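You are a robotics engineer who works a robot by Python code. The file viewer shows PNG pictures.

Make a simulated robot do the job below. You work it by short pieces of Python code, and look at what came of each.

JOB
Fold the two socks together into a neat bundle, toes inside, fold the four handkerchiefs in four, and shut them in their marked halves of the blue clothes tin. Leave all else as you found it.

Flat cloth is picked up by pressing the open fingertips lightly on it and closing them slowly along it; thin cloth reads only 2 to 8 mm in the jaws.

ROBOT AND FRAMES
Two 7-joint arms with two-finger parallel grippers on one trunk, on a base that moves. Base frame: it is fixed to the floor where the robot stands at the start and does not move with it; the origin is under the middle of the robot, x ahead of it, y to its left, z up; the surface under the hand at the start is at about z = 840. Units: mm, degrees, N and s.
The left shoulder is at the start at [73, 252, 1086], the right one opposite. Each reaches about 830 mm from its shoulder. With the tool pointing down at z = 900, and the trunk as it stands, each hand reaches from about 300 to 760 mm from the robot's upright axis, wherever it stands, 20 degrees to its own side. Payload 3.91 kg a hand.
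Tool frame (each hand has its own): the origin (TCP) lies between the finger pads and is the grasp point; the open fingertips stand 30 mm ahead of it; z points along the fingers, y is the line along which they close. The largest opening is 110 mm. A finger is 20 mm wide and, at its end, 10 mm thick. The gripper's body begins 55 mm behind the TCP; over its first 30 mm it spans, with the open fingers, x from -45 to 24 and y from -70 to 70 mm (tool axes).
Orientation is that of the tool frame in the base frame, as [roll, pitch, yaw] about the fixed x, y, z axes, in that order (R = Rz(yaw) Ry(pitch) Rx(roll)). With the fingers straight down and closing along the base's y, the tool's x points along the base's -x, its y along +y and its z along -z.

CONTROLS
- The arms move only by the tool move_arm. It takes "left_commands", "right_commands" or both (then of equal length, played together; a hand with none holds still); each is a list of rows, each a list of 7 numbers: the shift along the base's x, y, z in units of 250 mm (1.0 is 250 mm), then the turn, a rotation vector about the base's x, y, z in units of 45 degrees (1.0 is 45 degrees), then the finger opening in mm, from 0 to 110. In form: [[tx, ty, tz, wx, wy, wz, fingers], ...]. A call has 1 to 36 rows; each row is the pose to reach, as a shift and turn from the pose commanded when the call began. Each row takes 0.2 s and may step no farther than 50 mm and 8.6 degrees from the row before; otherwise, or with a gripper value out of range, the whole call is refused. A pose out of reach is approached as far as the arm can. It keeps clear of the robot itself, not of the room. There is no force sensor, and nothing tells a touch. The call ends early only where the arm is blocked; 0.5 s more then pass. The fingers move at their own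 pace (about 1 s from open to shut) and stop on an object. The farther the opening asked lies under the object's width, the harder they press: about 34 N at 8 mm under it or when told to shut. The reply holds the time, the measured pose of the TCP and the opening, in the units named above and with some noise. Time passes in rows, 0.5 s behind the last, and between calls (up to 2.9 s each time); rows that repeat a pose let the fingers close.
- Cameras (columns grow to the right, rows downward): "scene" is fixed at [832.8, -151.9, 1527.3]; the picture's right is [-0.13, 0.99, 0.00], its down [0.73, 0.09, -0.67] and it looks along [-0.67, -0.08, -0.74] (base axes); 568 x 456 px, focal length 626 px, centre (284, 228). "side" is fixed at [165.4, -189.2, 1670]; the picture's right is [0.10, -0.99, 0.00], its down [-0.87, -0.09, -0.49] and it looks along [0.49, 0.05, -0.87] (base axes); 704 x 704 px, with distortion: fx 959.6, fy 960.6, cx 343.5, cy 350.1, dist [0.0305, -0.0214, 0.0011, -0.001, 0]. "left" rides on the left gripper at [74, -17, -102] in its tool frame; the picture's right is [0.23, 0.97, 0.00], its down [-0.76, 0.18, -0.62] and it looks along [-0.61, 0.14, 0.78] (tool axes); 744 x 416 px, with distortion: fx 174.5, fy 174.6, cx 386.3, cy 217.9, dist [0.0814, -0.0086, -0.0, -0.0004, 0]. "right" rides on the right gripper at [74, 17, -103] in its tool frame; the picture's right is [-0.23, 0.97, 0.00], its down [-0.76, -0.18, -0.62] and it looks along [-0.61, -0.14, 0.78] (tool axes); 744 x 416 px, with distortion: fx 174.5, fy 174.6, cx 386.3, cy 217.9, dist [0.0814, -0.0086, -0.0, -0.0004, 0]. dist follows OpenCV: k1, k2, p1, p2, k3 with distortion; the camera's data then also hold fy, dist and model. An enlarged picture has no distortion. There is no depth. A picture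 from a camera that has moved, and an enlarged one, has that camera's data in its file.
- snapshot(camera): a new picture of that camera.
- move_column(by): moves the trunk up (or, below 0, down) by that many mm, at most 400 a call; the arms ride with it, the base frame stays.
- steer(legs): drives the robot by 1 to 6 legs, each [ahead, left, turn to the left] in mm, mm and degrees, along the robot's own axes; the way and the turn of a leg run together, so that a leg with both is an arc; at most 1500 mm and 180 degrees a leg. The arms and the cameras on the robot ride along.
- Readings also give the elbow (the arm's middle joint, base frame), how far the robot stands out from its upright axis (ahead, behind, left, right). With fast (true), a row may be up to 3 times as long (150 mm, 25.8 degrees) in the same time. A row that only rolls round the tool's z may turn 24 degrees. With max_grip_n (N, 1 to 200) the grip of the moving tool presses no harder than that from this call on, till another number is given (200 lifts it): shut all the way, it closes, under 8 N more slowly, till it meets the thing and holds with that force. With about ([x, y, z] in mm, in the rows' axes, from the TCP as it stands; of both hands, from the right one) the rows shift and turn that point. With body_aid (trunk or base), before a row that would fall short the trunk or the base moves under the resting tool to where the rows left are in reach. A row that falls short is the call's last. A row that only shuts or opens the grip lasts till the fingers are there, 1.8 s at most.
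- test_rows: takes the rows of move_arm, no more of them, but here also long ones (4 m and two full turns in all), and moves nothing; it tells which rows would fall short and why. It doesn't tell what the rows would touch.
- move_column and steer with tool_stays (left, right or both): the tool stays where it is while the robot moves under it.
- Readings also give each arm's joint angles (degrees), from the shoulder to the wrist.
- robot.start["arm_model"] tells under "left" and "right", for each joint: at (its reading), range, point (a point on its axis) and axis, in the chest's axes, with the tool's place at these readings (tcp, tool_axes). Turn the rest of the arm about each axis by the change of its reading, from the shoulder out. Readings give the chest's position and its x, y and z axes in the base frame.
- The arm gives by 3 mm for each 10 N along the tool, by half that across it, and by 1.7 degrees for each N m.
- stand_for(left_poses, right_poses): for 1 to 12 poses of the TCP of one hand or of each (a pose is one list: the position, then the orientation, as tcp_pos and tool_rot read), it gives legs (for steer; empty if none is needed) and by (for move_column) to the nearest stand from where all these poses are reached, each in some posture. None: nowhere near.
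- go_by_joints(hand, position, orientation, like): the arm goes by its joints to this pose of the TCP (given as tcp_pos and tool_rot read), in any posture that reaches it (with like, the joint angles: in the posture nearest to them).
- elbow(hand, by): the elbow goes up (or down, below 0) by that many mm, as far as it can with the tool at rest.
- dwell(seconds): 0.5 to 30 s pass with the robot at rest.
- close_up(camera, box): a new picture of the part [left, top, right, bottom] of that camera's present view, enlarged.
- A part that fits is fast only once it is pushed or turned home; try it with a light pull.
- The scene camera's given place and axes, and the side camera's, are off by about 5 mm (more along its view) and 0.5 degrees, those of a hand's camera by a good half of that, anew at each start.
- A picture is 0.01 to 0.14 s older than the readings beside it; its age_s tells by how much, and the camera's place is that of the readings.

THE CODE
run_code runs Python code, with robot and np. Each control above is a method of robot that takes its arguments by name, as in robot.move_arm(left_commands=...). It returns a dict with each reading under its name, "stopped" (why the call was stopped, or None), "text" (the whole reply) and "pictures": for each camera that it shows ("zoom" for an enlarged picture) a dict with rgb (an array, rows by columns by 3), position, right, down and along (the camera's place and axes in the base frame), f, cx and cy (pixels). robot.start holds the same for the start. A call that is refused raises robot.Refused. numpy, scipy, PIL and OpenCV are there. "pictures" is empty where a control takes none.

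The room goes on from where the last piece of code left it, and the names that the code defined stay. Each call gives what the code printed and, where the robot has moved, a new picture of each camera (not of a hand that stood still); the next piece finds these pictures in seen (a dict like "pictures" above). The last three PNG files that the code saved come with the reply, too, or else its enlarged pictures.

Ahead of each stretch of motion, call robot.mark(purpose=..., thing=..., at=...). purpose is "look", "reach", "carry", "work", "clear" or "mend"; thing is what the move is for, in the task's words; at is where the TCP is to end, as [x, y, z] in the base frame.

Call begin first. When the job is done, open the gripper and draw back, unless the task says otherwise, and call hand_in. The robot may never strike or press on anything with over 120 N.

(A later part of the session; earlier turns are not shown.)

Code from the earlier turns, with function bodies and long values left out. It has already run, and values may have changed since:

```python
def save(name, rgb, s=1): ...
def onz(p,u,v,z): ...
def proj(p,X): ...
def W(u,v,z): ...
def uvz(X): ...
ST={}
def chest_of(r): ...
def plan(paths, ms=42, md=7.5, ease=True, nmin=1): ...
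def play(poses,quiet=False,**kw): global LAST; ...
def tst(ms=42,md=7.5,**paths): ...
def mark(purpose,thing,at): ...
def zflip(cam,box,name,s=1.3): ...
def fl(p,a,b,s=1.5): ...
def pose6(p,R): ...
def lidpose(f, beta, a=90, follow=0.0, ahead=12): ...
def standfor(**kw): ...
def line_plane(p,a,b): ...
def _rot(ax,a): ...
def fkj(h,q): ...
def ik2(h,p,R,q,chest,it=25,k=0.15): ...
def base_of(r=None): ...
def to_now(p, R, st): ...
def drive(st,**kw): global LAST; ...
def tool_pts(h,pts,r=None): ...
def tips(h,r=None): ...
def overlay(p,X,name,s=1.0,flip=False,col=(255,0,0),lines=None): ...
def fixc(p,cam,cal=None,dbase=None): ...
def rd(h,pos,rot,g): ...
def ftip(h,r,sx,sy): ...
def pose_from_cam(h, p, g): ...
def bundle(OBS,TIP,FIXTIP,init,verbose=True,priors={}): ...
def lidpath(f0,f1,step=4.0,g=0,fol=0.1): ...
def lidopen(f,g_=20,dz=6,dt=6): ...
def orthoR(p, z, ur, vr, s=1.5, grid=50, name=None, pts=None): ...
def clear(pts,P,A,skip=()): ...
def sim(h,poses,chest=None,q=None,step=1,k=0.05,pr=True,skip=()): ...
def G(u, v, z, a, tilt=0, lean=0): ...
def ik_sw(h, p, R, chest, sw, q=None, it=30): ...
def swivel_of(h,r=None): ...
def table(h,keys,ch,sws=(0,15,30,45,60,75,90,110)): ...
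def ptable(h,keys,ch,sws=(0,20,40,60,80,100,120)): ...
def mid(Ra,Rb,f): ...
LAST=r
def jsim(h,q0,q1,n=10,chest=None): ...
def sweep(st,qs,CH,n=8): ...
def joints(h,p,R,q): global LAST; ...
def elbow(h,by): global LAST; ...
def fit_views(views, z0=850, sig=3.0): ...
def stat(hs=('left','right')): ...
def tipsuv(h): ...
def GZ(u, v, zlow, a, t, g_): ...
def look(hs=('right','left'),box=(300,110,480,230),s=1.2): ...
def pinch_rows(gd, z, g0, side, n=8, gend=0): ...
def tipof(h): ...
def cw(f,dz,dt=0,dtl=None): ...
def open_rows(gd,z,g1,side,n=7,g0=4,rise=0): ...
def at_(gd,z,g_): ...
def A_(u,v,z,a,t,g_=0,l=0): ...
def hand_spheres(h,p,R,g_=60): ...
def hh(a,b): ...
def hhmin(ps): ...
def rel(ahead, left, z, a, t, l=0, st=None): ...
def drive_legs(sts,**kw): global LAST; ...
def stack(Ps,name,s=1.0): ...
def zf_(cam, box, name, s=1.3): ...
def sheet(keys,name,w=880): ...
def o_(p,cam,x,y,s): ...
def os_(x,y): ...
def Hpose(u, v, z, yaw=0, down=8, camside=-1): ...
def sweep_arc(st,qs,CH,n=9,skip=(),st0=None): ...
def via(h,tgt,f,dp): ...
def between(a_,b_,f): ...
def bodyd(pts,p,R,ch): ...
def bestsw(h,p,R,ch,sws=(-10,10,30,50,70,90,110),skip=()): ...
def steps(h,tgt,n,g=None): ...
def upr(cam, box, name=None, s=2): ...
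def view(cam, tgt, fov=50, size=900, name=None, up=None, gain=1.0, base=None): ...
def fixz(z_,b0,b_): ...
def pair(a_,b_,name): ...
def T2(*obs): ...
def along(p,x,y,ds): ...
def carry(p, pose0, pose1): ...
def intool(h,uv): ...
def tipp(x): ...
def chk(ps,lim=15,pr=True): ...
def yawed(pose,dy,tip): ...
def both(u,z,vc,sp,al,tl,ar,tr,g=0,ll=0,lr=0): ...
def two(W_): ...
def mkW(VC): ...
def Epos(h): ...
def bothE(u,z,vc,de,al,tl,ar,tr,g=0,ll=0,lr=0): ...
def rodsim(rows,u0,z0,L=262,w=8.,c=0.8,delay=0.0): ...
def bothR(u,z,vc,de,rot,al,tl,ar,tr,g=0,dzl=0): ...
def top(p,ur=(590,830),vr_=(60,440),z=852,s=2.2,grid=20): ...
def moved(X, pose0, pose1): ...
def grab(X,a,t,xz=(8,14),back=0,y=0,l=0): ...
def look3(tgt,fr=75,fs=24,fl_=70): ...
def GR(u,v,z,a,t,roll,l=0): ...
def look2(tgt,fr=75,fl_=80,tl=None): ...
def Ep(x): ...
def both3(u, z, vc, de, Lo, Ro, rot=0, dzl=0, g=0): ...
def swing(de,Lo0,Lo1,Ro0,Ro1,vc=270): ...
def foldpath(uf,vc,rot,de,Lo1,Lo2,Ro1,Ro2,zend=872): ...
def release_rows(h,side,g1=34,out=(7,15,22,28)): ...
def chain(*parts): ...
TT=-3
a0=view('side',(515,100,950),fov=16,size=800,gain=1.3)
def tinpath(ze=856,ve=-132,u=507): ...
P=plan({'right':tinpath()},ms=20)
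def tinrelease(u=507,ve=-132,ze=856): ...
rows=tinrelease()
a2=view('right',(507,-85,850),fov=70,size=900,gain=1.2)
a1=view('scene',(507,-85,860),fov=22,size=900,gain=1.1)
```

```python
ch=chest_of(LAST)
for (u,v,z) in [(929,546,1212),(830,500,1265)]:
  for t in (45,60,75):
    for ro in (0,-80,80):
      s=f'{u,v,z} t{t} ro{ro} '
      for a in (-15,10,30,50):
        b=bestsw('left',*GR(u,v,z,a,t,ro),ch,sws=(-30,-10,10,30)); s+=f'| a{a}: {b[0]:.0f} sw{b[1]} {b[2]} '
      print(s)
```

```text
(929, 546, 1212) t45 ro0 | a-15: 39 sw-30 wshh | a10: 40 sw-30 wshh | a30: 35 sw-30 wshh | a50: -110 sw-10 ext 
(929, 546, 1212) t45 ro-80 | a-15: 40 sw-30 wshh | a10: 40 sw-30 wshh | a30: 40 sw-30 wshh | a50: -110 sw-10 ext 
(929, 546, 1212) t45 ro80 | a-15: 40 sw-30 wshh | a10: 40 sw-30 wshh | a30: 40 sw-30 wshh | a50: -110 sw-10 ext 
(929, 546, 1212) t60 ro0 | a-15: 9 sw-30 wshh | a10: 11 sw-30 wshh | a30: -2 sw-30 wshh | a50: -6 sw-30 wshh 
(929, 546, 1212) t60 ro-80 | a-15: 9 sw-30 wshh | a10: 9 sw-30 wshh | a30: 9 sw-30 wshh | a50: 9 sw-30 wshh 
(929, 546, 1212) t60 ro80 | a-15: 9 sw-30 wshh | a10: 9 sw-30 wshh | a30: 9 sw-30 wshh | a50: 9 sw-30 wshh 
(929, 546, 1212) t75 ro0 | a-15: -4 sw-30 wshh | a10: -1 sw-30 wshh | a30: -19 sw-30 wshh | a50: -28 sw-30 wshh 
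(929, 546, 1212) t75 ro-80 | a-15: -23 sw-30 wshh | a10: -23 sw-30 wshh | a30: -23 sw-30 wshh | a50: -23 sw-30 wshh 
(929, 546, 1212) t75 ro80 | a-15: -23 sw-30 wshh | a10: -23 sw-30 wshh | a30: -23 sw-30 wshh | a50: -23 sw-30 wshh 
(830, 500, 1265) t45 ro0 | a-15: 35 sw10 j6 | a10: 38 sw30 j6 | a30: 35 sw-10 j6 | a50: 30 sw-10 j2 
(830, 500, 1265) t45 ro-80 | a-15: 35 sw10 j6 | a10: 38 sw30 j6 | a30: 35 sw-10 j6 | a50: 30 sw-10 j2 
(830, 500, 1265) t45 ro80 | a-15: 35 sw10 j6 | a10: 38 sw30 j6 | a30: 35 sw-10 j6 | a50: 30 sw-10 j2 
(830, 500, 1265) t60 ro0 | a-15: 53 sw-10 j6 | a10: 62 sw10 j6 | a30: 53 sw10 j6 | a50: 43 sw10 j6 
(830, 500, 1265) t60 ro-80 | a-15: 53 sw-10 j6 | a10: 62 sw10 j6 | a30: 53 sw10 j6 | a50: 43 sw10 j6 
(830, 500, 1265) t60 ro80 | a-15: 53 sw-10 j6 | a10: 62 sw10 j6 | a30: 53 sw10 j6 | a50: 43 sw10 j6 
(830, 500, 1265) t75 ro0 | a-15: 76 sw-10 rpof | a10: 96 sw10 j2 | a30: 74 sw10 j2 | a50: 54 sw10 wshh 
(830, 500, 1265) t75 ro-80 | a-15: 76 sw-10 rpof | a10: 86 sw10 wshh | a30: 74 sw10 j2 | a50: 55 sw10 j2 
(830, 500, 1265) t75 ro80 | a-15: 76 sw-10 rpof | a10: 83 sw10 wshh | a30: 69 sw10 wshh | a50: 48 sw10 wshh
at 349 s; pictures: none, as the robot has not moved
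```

```python
RW=(*G(640,165,1075,48,86),44)
P=plan({'left':[(*G(745,450,1040,-25,42),38),(*G(740,450,1140,-10,56),36),(*G(765,470,1250,5,64),34),(*G(850,510,1278,15,58),34)],
        'right':[(*G(545,0,985,5,0),32),(*G(620,110,1020,22,22),36),(*G(660,160,1060,40,58),40),RW]},ms=40,md=7.5)
ok=chk(P)
```

```text
left clear (41, 'rb3', 'fa', 1) margin 18 err 0.0 body 233 q [ 73.  14. -15.  87.   7. -94.  19.] elb [ 487.  513. 1151.]
right clear (72, 'fan', 'ua', 6) margin 12 err 0.0 body 160 q [ 50.  47. -72. 129. -21. -33.  75.] elb [ 414. -296. 1083.]
rows 17 hand-hand 247
at 349 s; pictures: none, as the robot has not moved
```

```python
if ok:
    mark('reach','pink handkerchief',W(929,546,1225))
    half={h:P[h][:-2] for h in P}
    play(P,quiet=True); stat()
    K0=view('left',(935,600,1210),fov=70,size=1100,gain=1.1,name='p.png')
    K0r=view('right',(930,560,1215),fov=25,size=700,gain=1.1,name='r.png')
```

```text
left tip [ 850.9  510.3 1278.3] tip-cmd [0.9 0.3 0.3] (75, 'rb3', 'ua') sw 19 g 34.3
right tip [ 640.8  165.4 1075. ] tip-cmd [ 0.8  0.4 -0. ] (87, 'tin', 'fa') sw 70 g 43.7
at 353 s; pictures: scene, right, left, side, p.png, r.png
```

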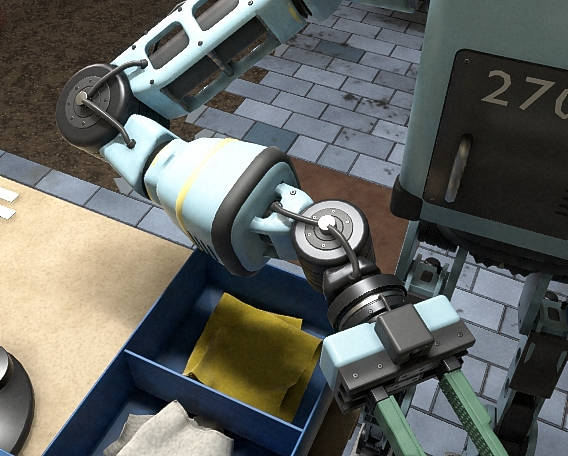

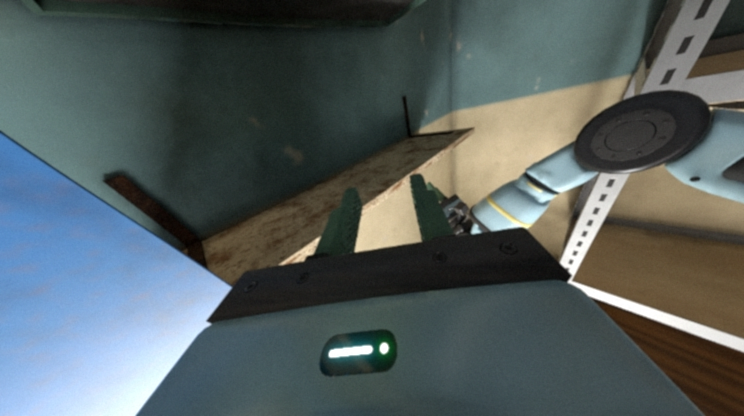

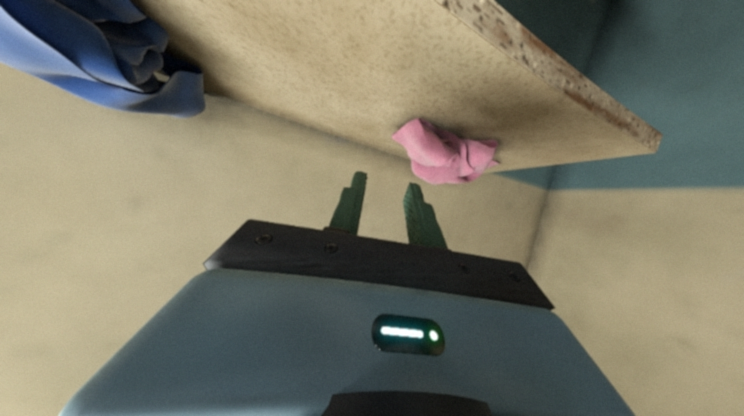

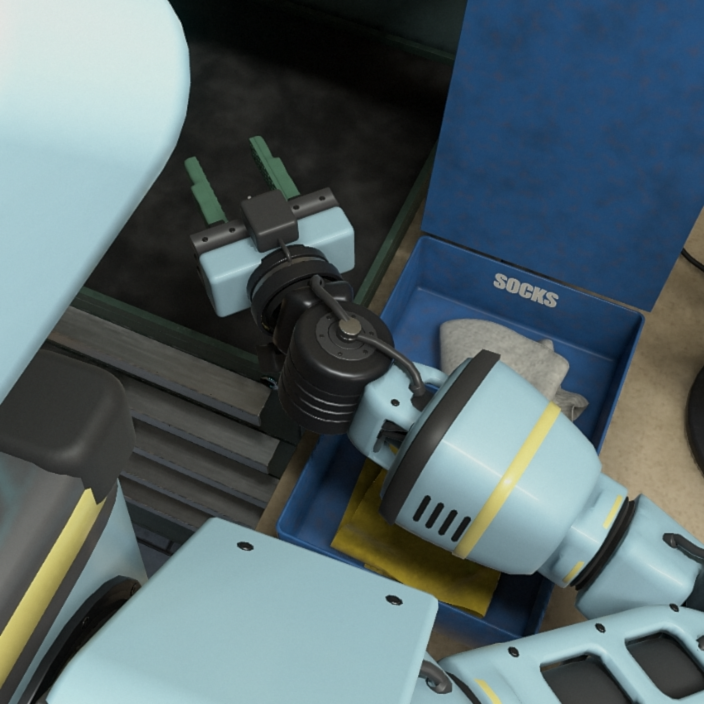

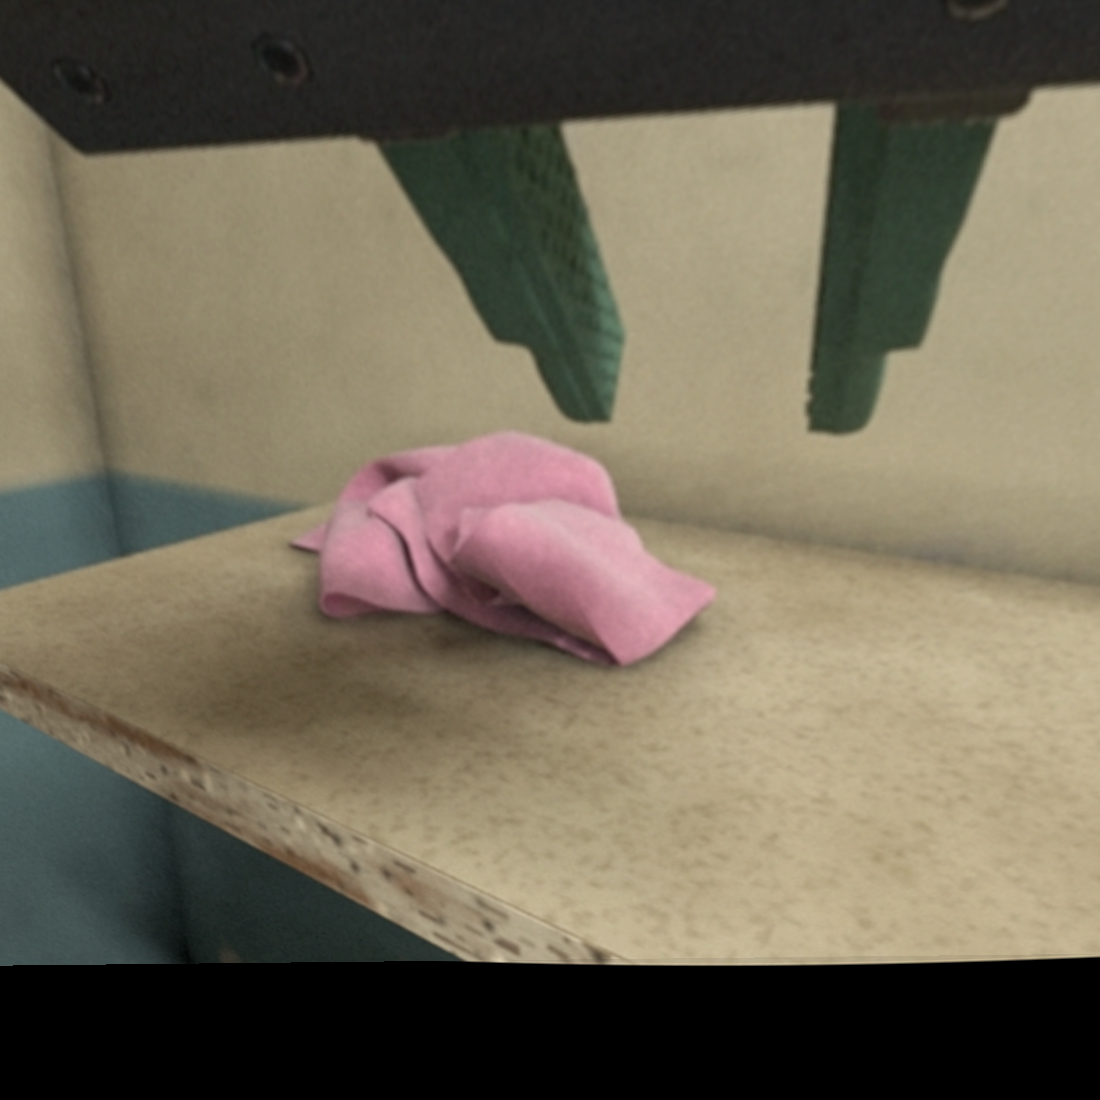

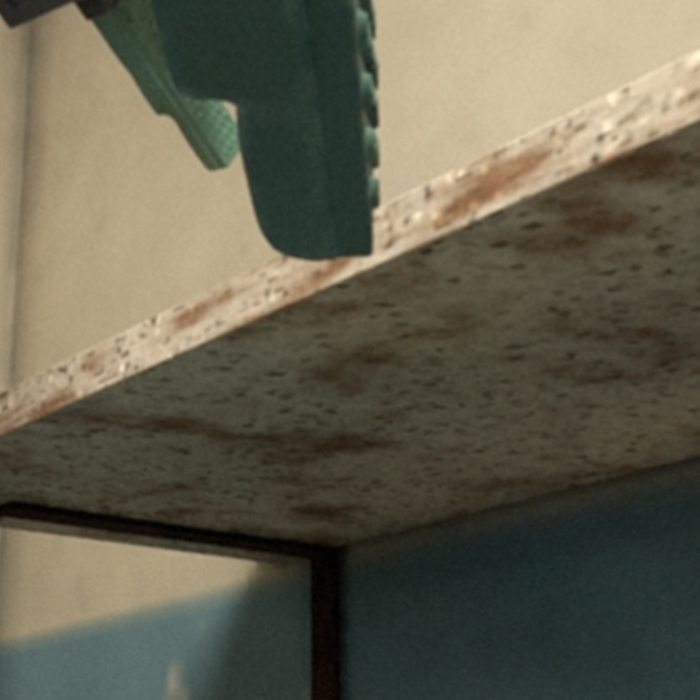

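```python
K1=view('left',(915,555,1208),fov=24,size=1000,gain=1.1,name='p.png')
print(proj(K1,np.array([W(929,544,1218),W(887,551,1197)])))
print('corner ray',along(K0,716,589,[190,205,220,235]))
print('fold tip',uvz(onz(K0,622,665,1195)))
```

```text
[[651.8 386. ]
 [406.5 702.4]]
corner ray [array([ 877.,  516., 1227.]), array([ 891.,  521., 1223.]), array([ 904.,  526., 1218.]), array([ 917.,  531., 1213.])]
fold tip [ 890.7  546.9 1195. ]
at 353 s; pictures: p.png
```

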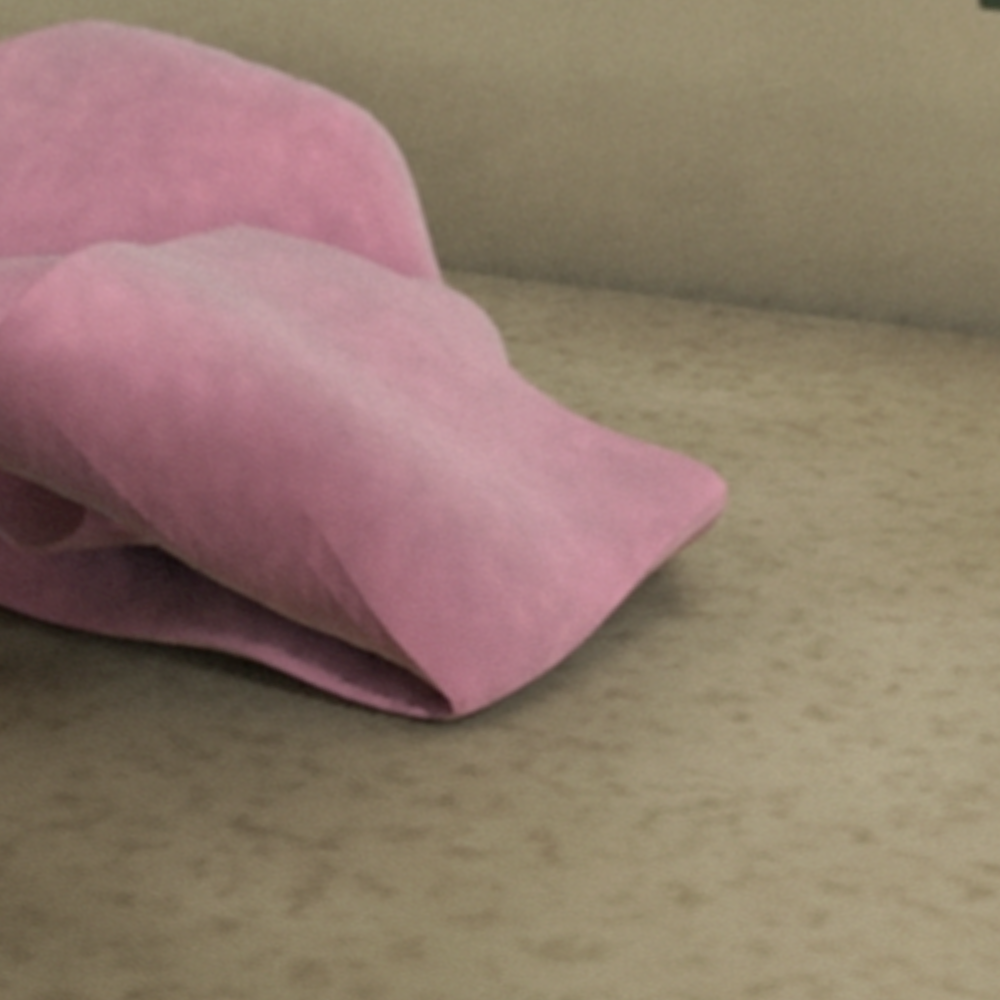

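```python
K1=view('left',(925,700,1205),fov=22,size=1000,gain=1.15,name='p.png')
print('corner',uvz(onz(K0,290,545,1196)))
for (u,v,z) in [(930,720,1200)]:
  for t in (35,45,55):
      s=f'{u,v,z} t{t} '
      for a in (-15,0,15,30,45):
        b=bestsw('left',*GR(u,v,z,a,t,0),ch,sws=(-30,-10,10,30)); s+=f'| a{a}: {b[0]:.0f} sw{b[1]} {b[2]} '
      print(s)
```

```text
corner [ 921.2  724.4 1196. ]
(930, 720, 1200) t35 | a-15: -177 sw-30 rpou | a0: -156 sw30 ext | a15: -147 sw-30 ext | a30: -147 sw-30 ext | a45: -157 sw-30 ext 
(930, 720, 1200) t45 | a-15: -151 sw-30 ext | a0: -127 sw-30 ext | a15: -115 sw-10 ext | a30: -115 sw-10 ext | a45: -128 sw-10 ext 
(930, 720, 1200) t55 | a-15: -130 sw-30 rpof | a0: -9 sw-10 ext | a15: 9 sw-30 wshh | a30: -1 sw-30 wshh | a45: -102 sw30 ext
at 353 s; pictures: p.png
```

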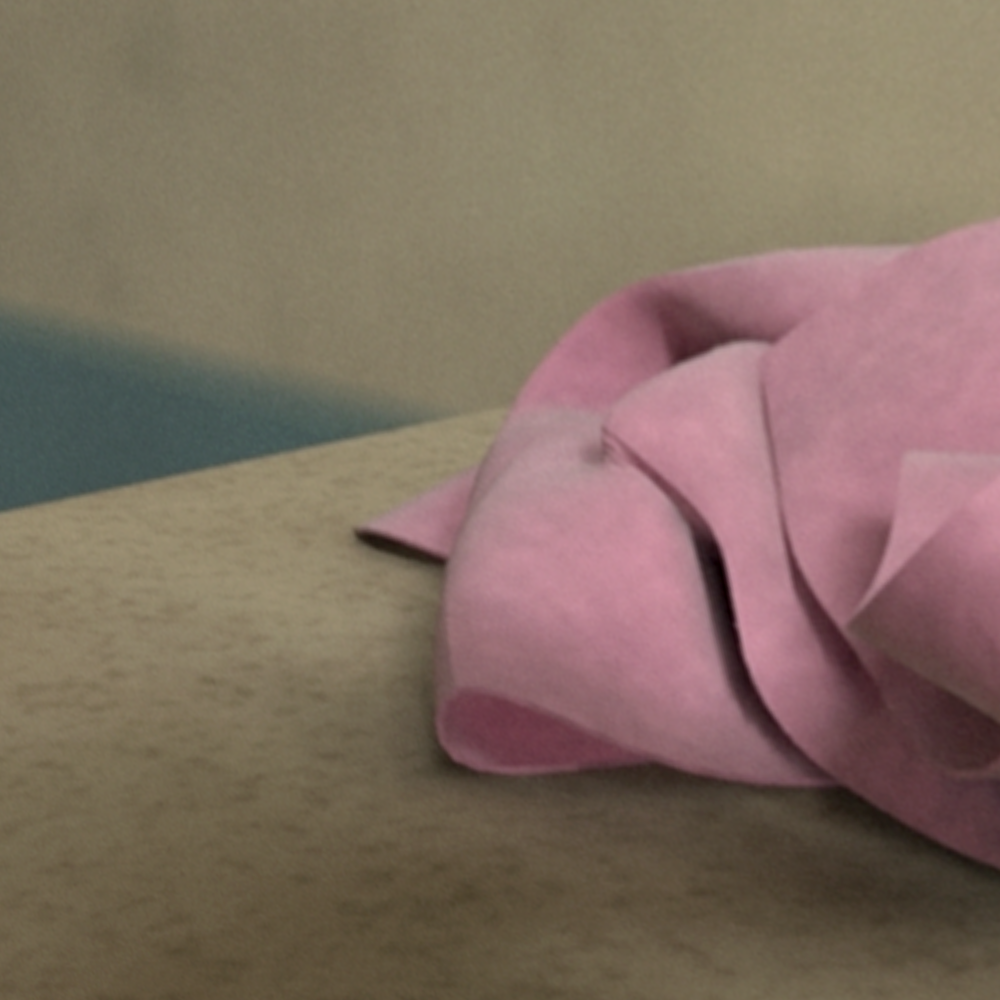

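```python
print(along(K0,462,508,[220,240,260,280]))
K2=view('left',along(K0,470,530,[250])[0],fov=16,size=1000,gain=1.15,name='p.png')
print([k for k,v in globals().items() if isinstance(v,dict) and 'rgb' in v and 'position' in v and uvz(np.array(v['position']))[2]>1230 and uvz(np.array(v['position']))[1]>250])
```

```text
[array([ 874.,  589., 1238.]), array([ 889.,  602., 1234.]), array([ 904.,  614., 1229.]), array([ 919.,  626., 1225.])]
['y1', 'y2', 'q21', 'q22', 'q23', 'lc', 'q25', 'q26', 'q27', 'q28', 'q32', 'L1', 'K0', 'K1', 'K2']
at 353 s; pictures: p.png
```

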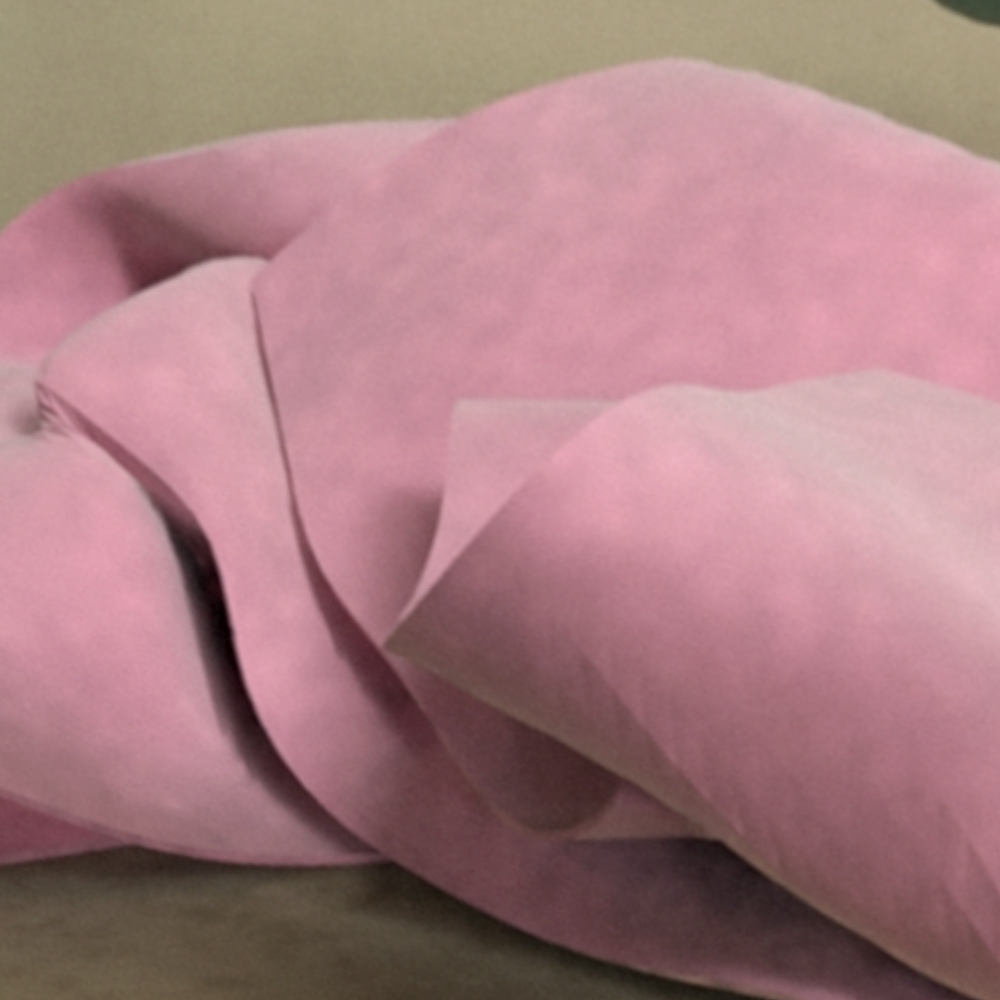

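```python
gd=dict(u=908,v=546,a=12,t=48,l=0)
down=plan({'left':[(*G(880,540,1250,13,52),52),at_(gd,1196,52)]},ms=20)['left']
pin=pinch_rows(gd,1196,52,0,n=5)
if chk({'left':down+pin},lim=10):
    mark('reach','pink handkerchief',down[-1][0])
    play({'left':down},quiet=True); stat(['left'])
    a0=view('left',(908,550,1205),fov=50,size=800,gain=1.15,name='p.png')
```

```text
left clear (39, 'wshelf', 'hand', 6) margin 22 err 0.0 body 263 q [ 77.  13. -13.  63.  12. -83.  11.] elb [ 495.  511. 1174.]
rows 14 hand-hand 323
left tip [ 908.6  546.  1204.1] tip-cmd [ 0.6 -0.   0.7] (39, 'wshelf', 'hand') sw 17 g 52.4
at 355 s; pictures: scene, left, side, p.png
```

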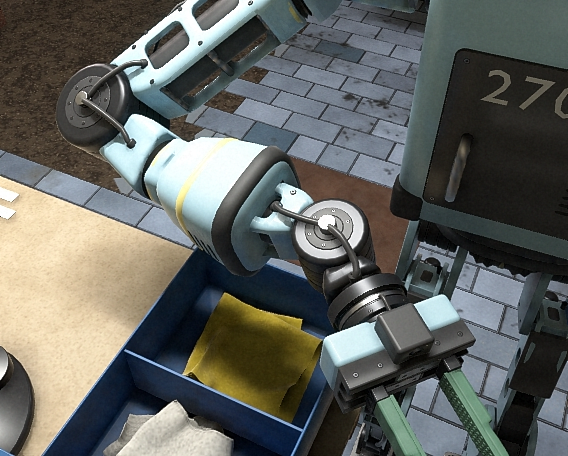

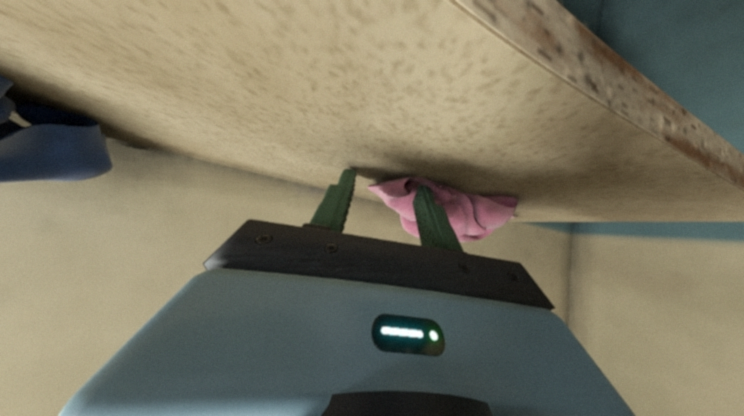

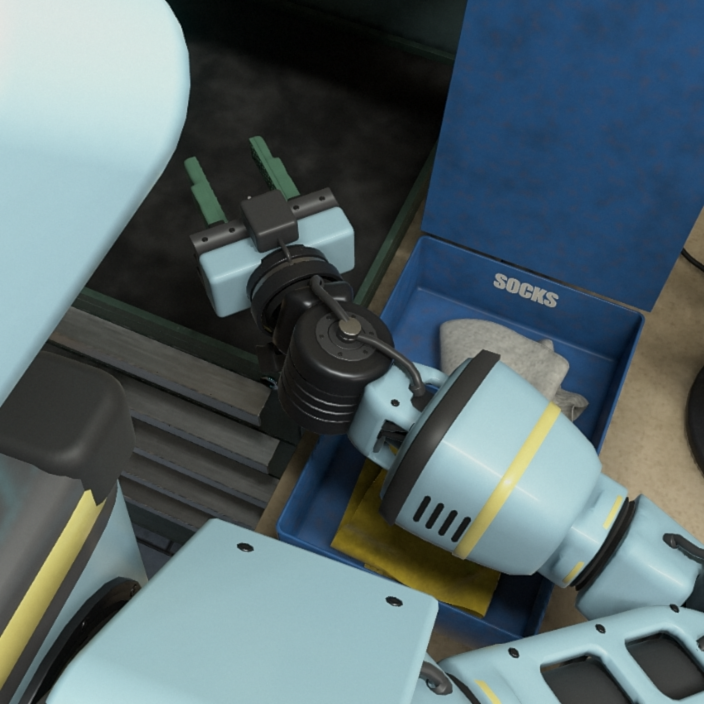

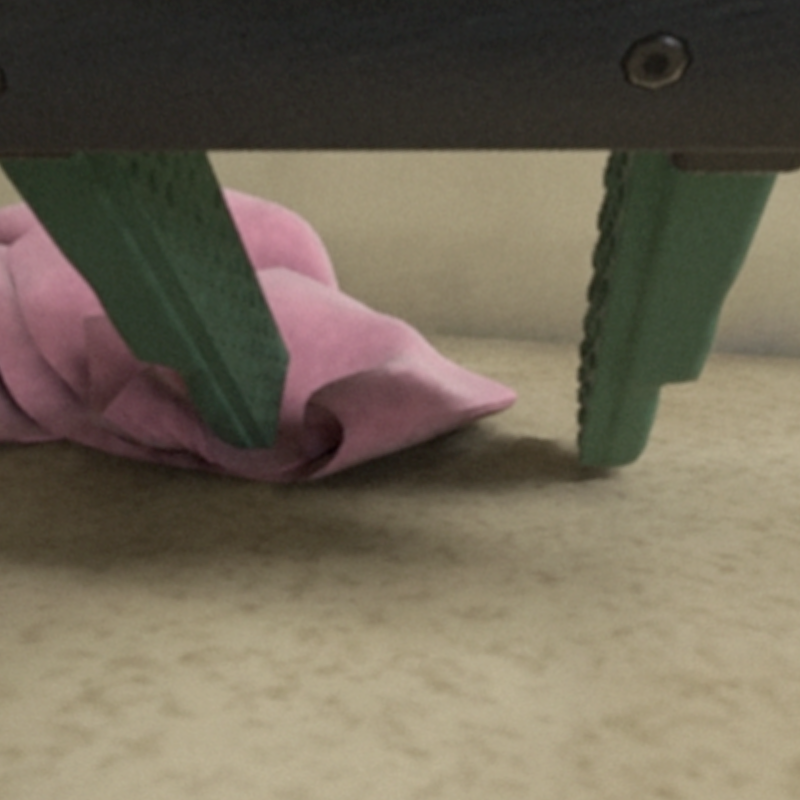

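```python
pin=pinch_rows(gd,1196,52,0.6,n=5)
play({'left':pin},quiet=True,max_grip_n=25); stat(['left'])
if LAST['left_grip_width']>1.0:
    P=plan({'left':[(*G(900,545,1250,10,52),0),(*G(850,500,1320,4,62),0),(*G(760,400,1325,-4,70),0),(*G(705,310,1300,-10,74),0)]},ms=32)
    if chk(P):
        mark('carry','pink handkerchief',P['left'][-1][0])
        play(P,quiet=True); stat(['left'])
```

```text
left tip [ 905.9  559.1 1204.2] tip-cmd [ 0.8 -0.4  0.8] (41, 'wshelf', 'hand') sw 17 g 2.2
left clear (53, 'wshelf', 'hand', 0) margin 15 err 0.0 body 179 q [  59.    6.  -22.  128.   10. -100.   21.] elb [ 462.  460. 1076.]
rows 13 hand-hand 201
left tip [ 706.1  310.  1299.8] tip-cmd [ 1.1 -0.  -0.2] (128, 'rpost', 'ua') sw 22 g 2.4
at 360 s; pictures: scene, left, side
```

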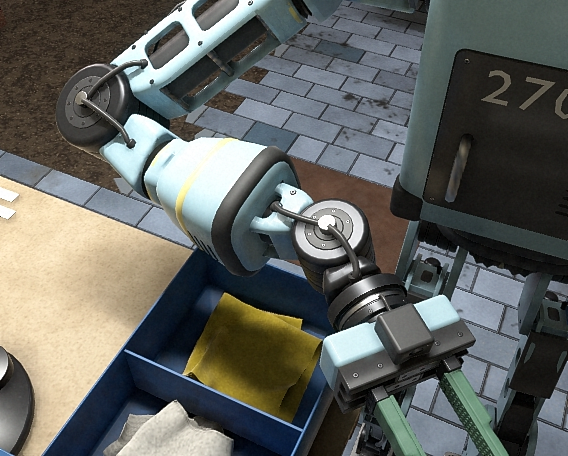

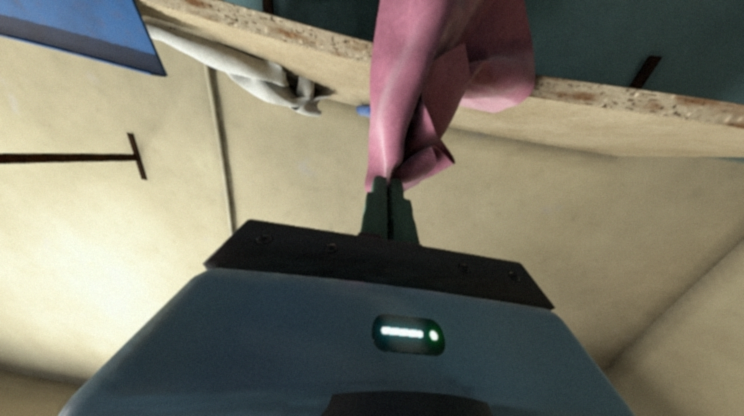

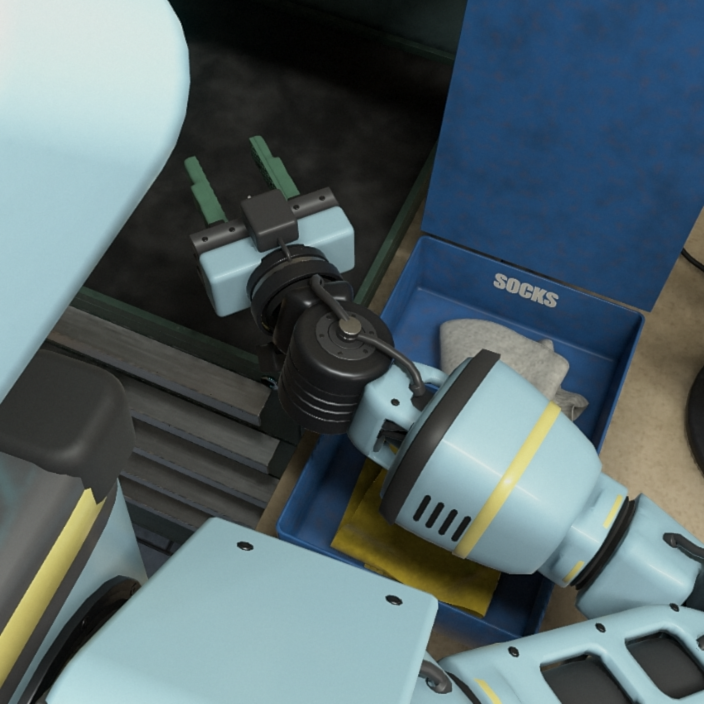

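```python
Rv,Lv=look2((705,310,1130),80,90,(705,310,1220))
```

```text
at 361 s; pictures: p.png
```

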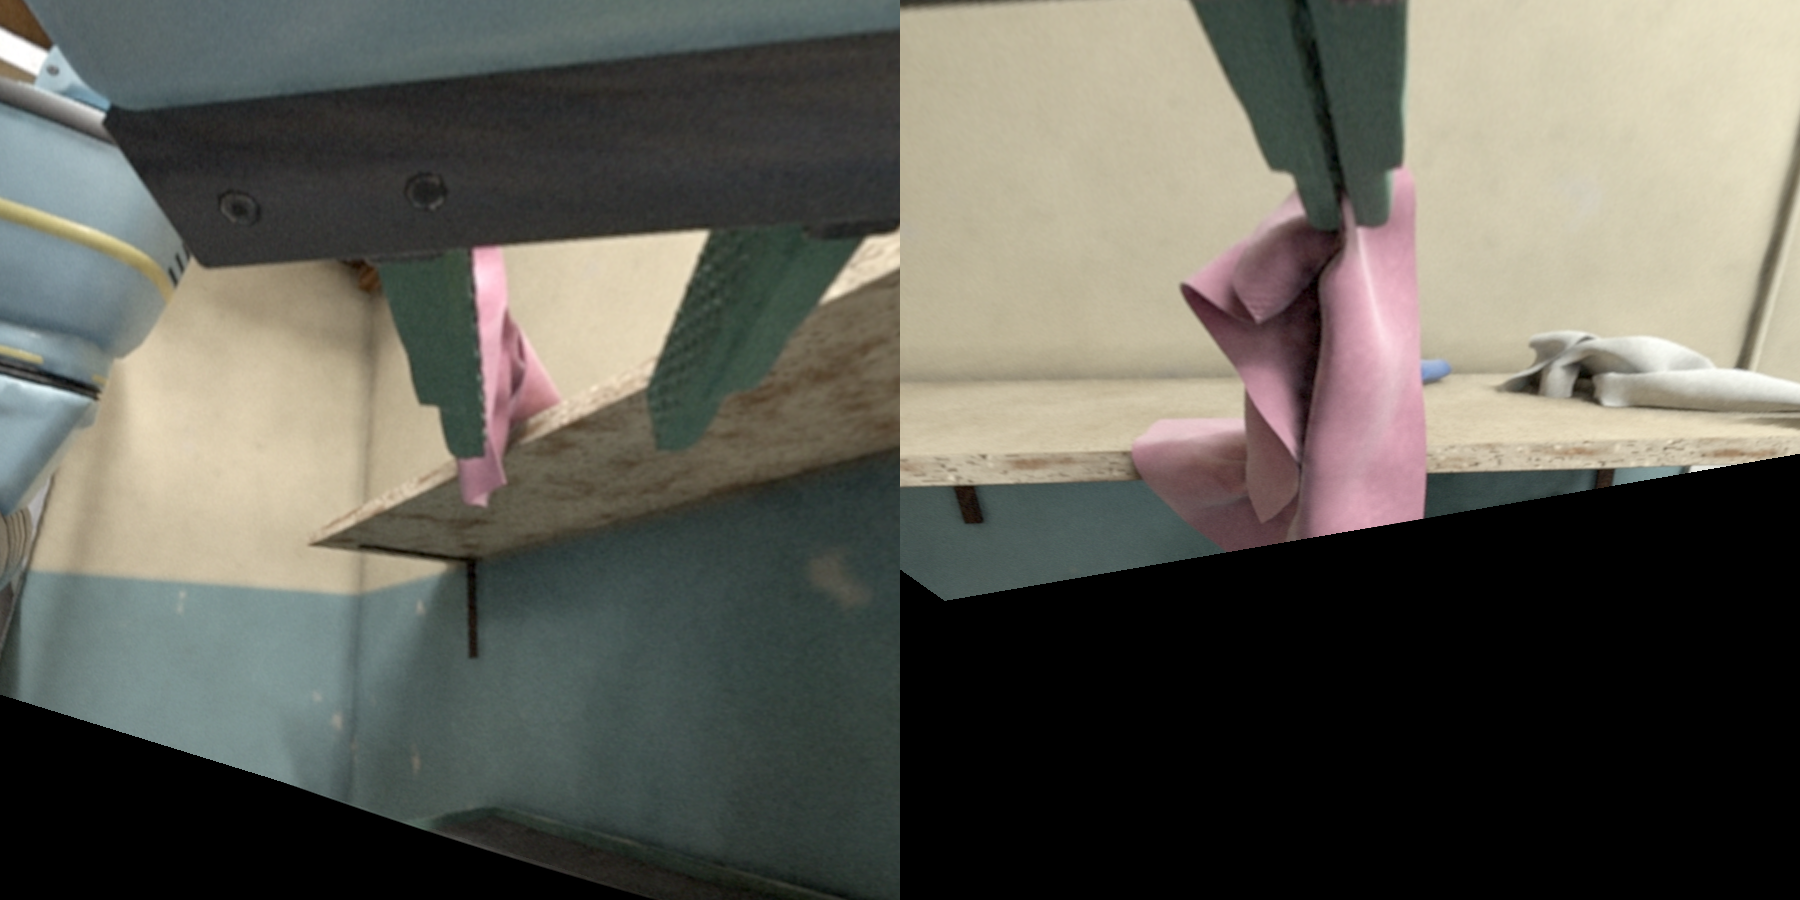

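```python
P=plan({'left':[(*G(672,270,1280,-22,74),0)]},ms=22)
if chk(P):
    play(P,quiet=True); stat(['left'])
```

```text
left clear (129, 'rpost', 'ua', 0) margin 11 err 0.0 body 161 q [ 54.   5. -22. 133.  19. -98.  18.] elb [ 446.  454. 1052.]
rows 4 hand-hand 190
left tip [ 672.5  270.3 1279.7] tip-cmd [ 0.5  0.3 -0.3] (134, 'rpost', 'ua') sw 19 g 2.4
at 363 s; pictures: scene, left, side
```

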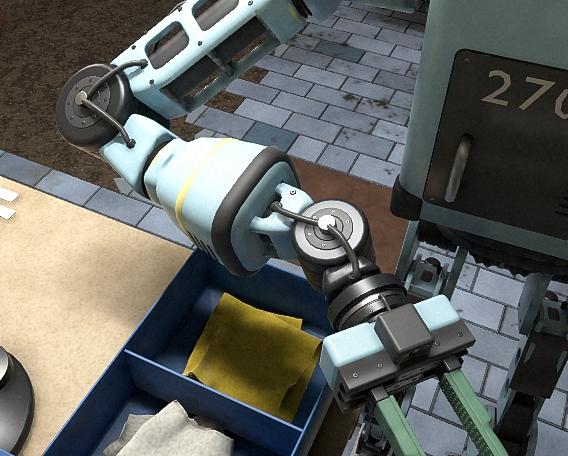

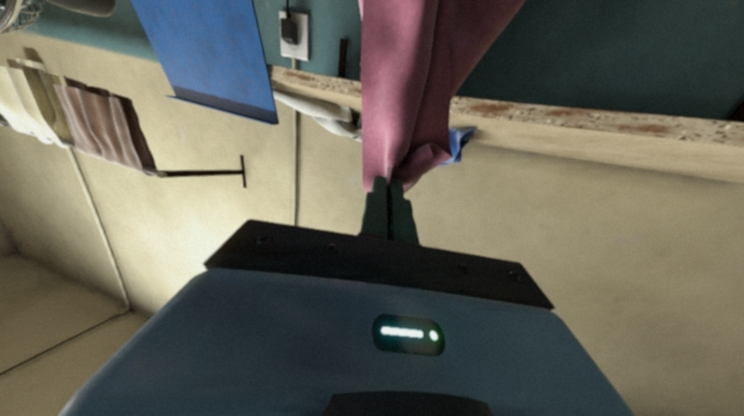

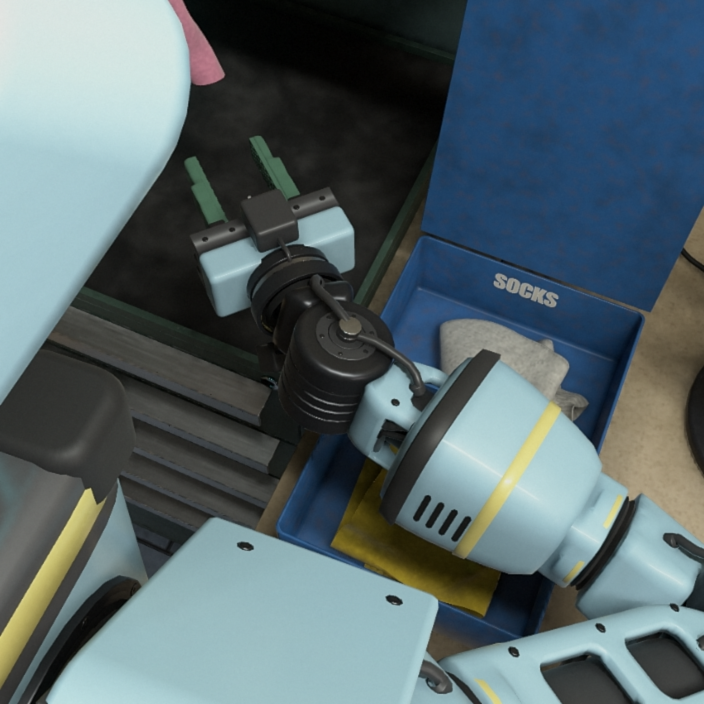

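```python
Rv,Lv=look2((672,270,1130),80,90,(672,270,1200))
Sv=view('side',(672,270,1080),fov=20,size=800,gain=1.4,name='s.png')
```

```text
at 368 s; pictures: p.png, s.png
```

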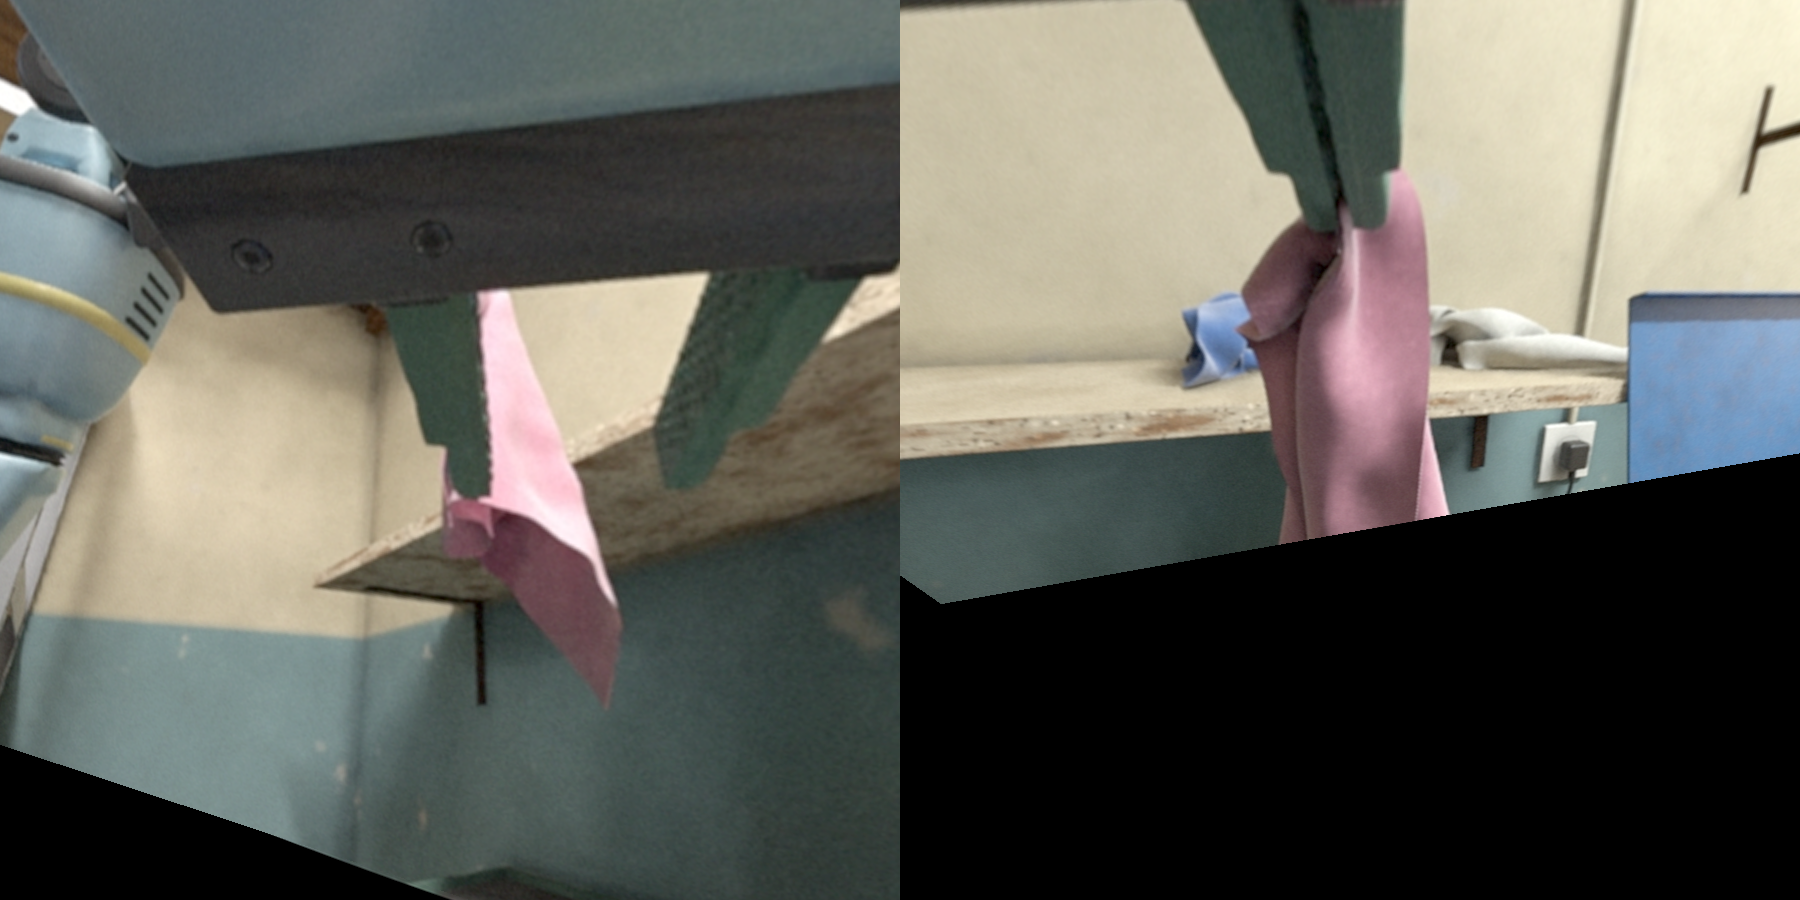

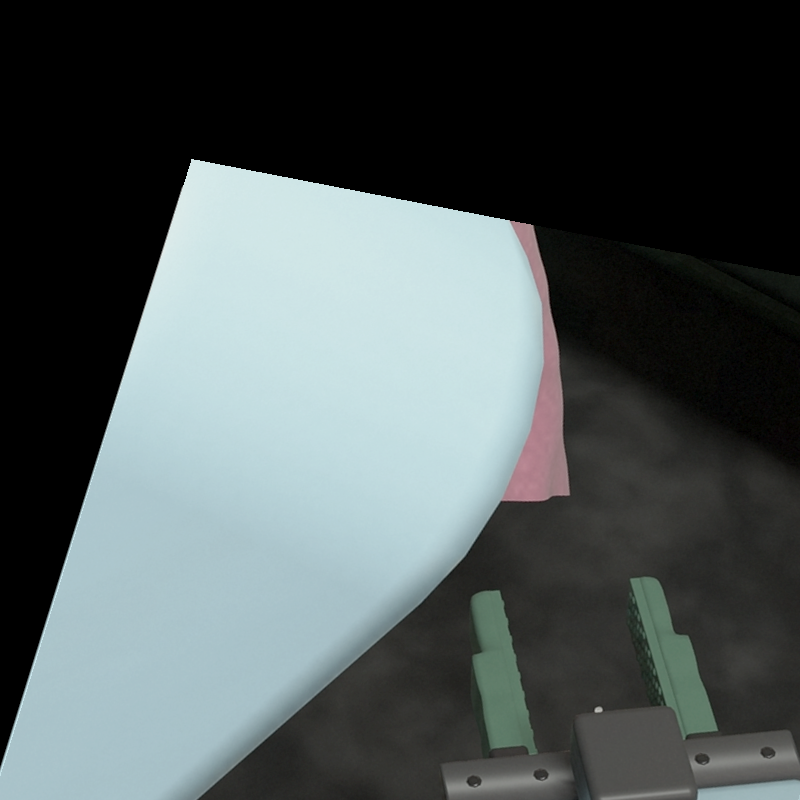

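```python
print(along(Rv,607,708,[200,230,260,290]))
Ra=view('right',(700,240,1065),fov=45,size=900,gain=1.5,name='p.png')
Sa=view('side',(700,240,1065),fov=14,size=700,gain=1.4,name='s.png')
```

```text
[array([ 688.,  204., 1014.]), array([ 711.,  223., 1014.]), array([ 734.,  242., 1015.]), array([ 757.,  261., 1015.])]
at 368 s; pictures: p.png, s.png
```

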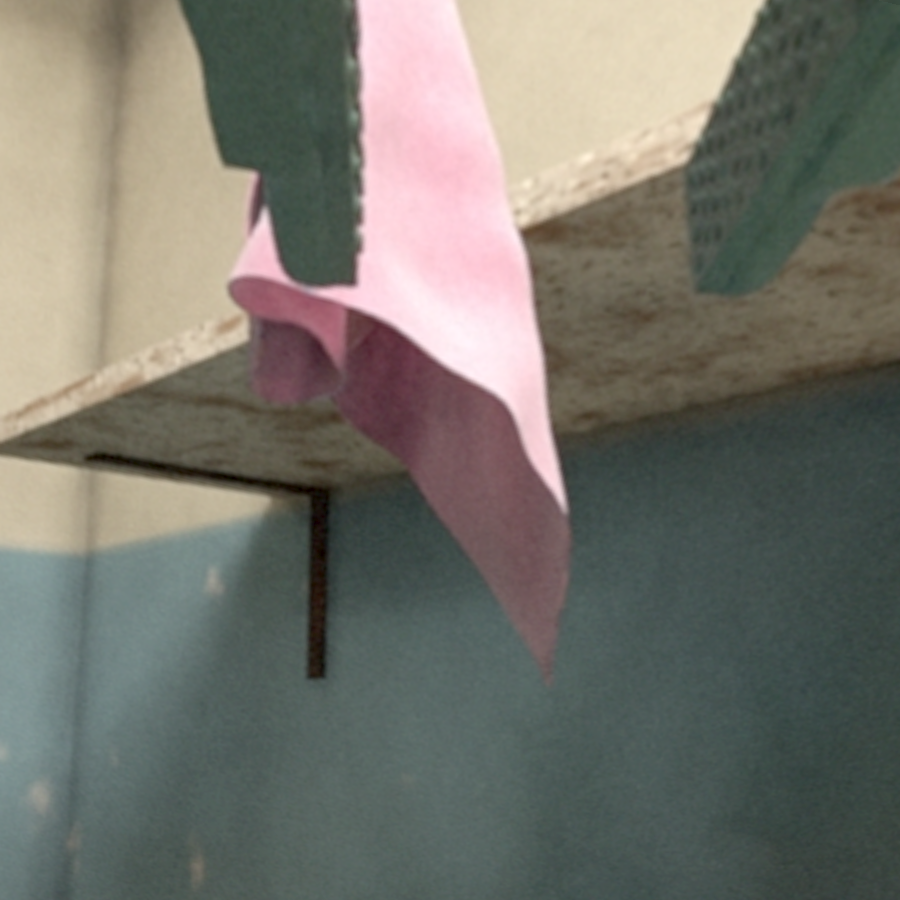

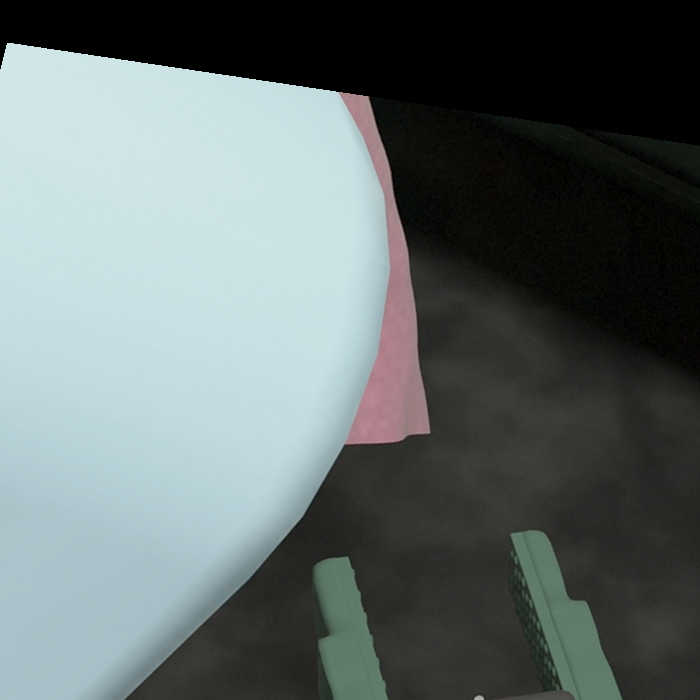

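```python
Cc,e=T2((Ra,549,687),(Sa,430,433)); print(Cc,e)
L0p=tuple(ST['left'][:2]); L1p=yawed(L0p,-8,(685,262,1335))
Cb=moved(Cc,L0p,L1p); print(Cb)
pre=grab(Cb,52,98,xz=(10,16),back=68); fin=grab(Cb,52,98,xz=(10,16))
P=plan({'left':[(*L1p,0)],'right':[(*pre,44)]},ms=14,md=4)
if max(e)<6 and chk(chain(lambda:P,lambda:plan({'right':[(*fin,44)]}))):
    mark('reach','pink handkerchief',fin[0])
    play(P,quiet=True); stat()
```

```text
[ 724.5  229.9 1014.1] [2.6, 2.6]
[ 731.4  215.  1069.1]
left clear (132, 'rpost', 'ua', 8) margin 11 err 0.0 body 163 q [ 64.   4. -17. 125.  31. -99.  14.] elb [ 478.  453. 1100.]
right clear (28, 'tin', 'fa', 5) margin 17 err 0.0 body 194 q [ 45.  27. -57. 100. -40.  -8.  84.] elb [ 433. -202. 1025.]
rows 9 hand-hand 197
left tip [ 686.1  261.6 1335. ] tip-cmd [ 1.1 -0.4  0. ] (140, 'rb3', 'ua') sw 16 g 2.4
right tip [ 698.3  171.9 1071.5] tip-cmd [ 0.7  0.1 -0. ] (28, 'tin', 'fa') sw 54 g 43.7
at 369 s; pictures: scene, right, left, side
```

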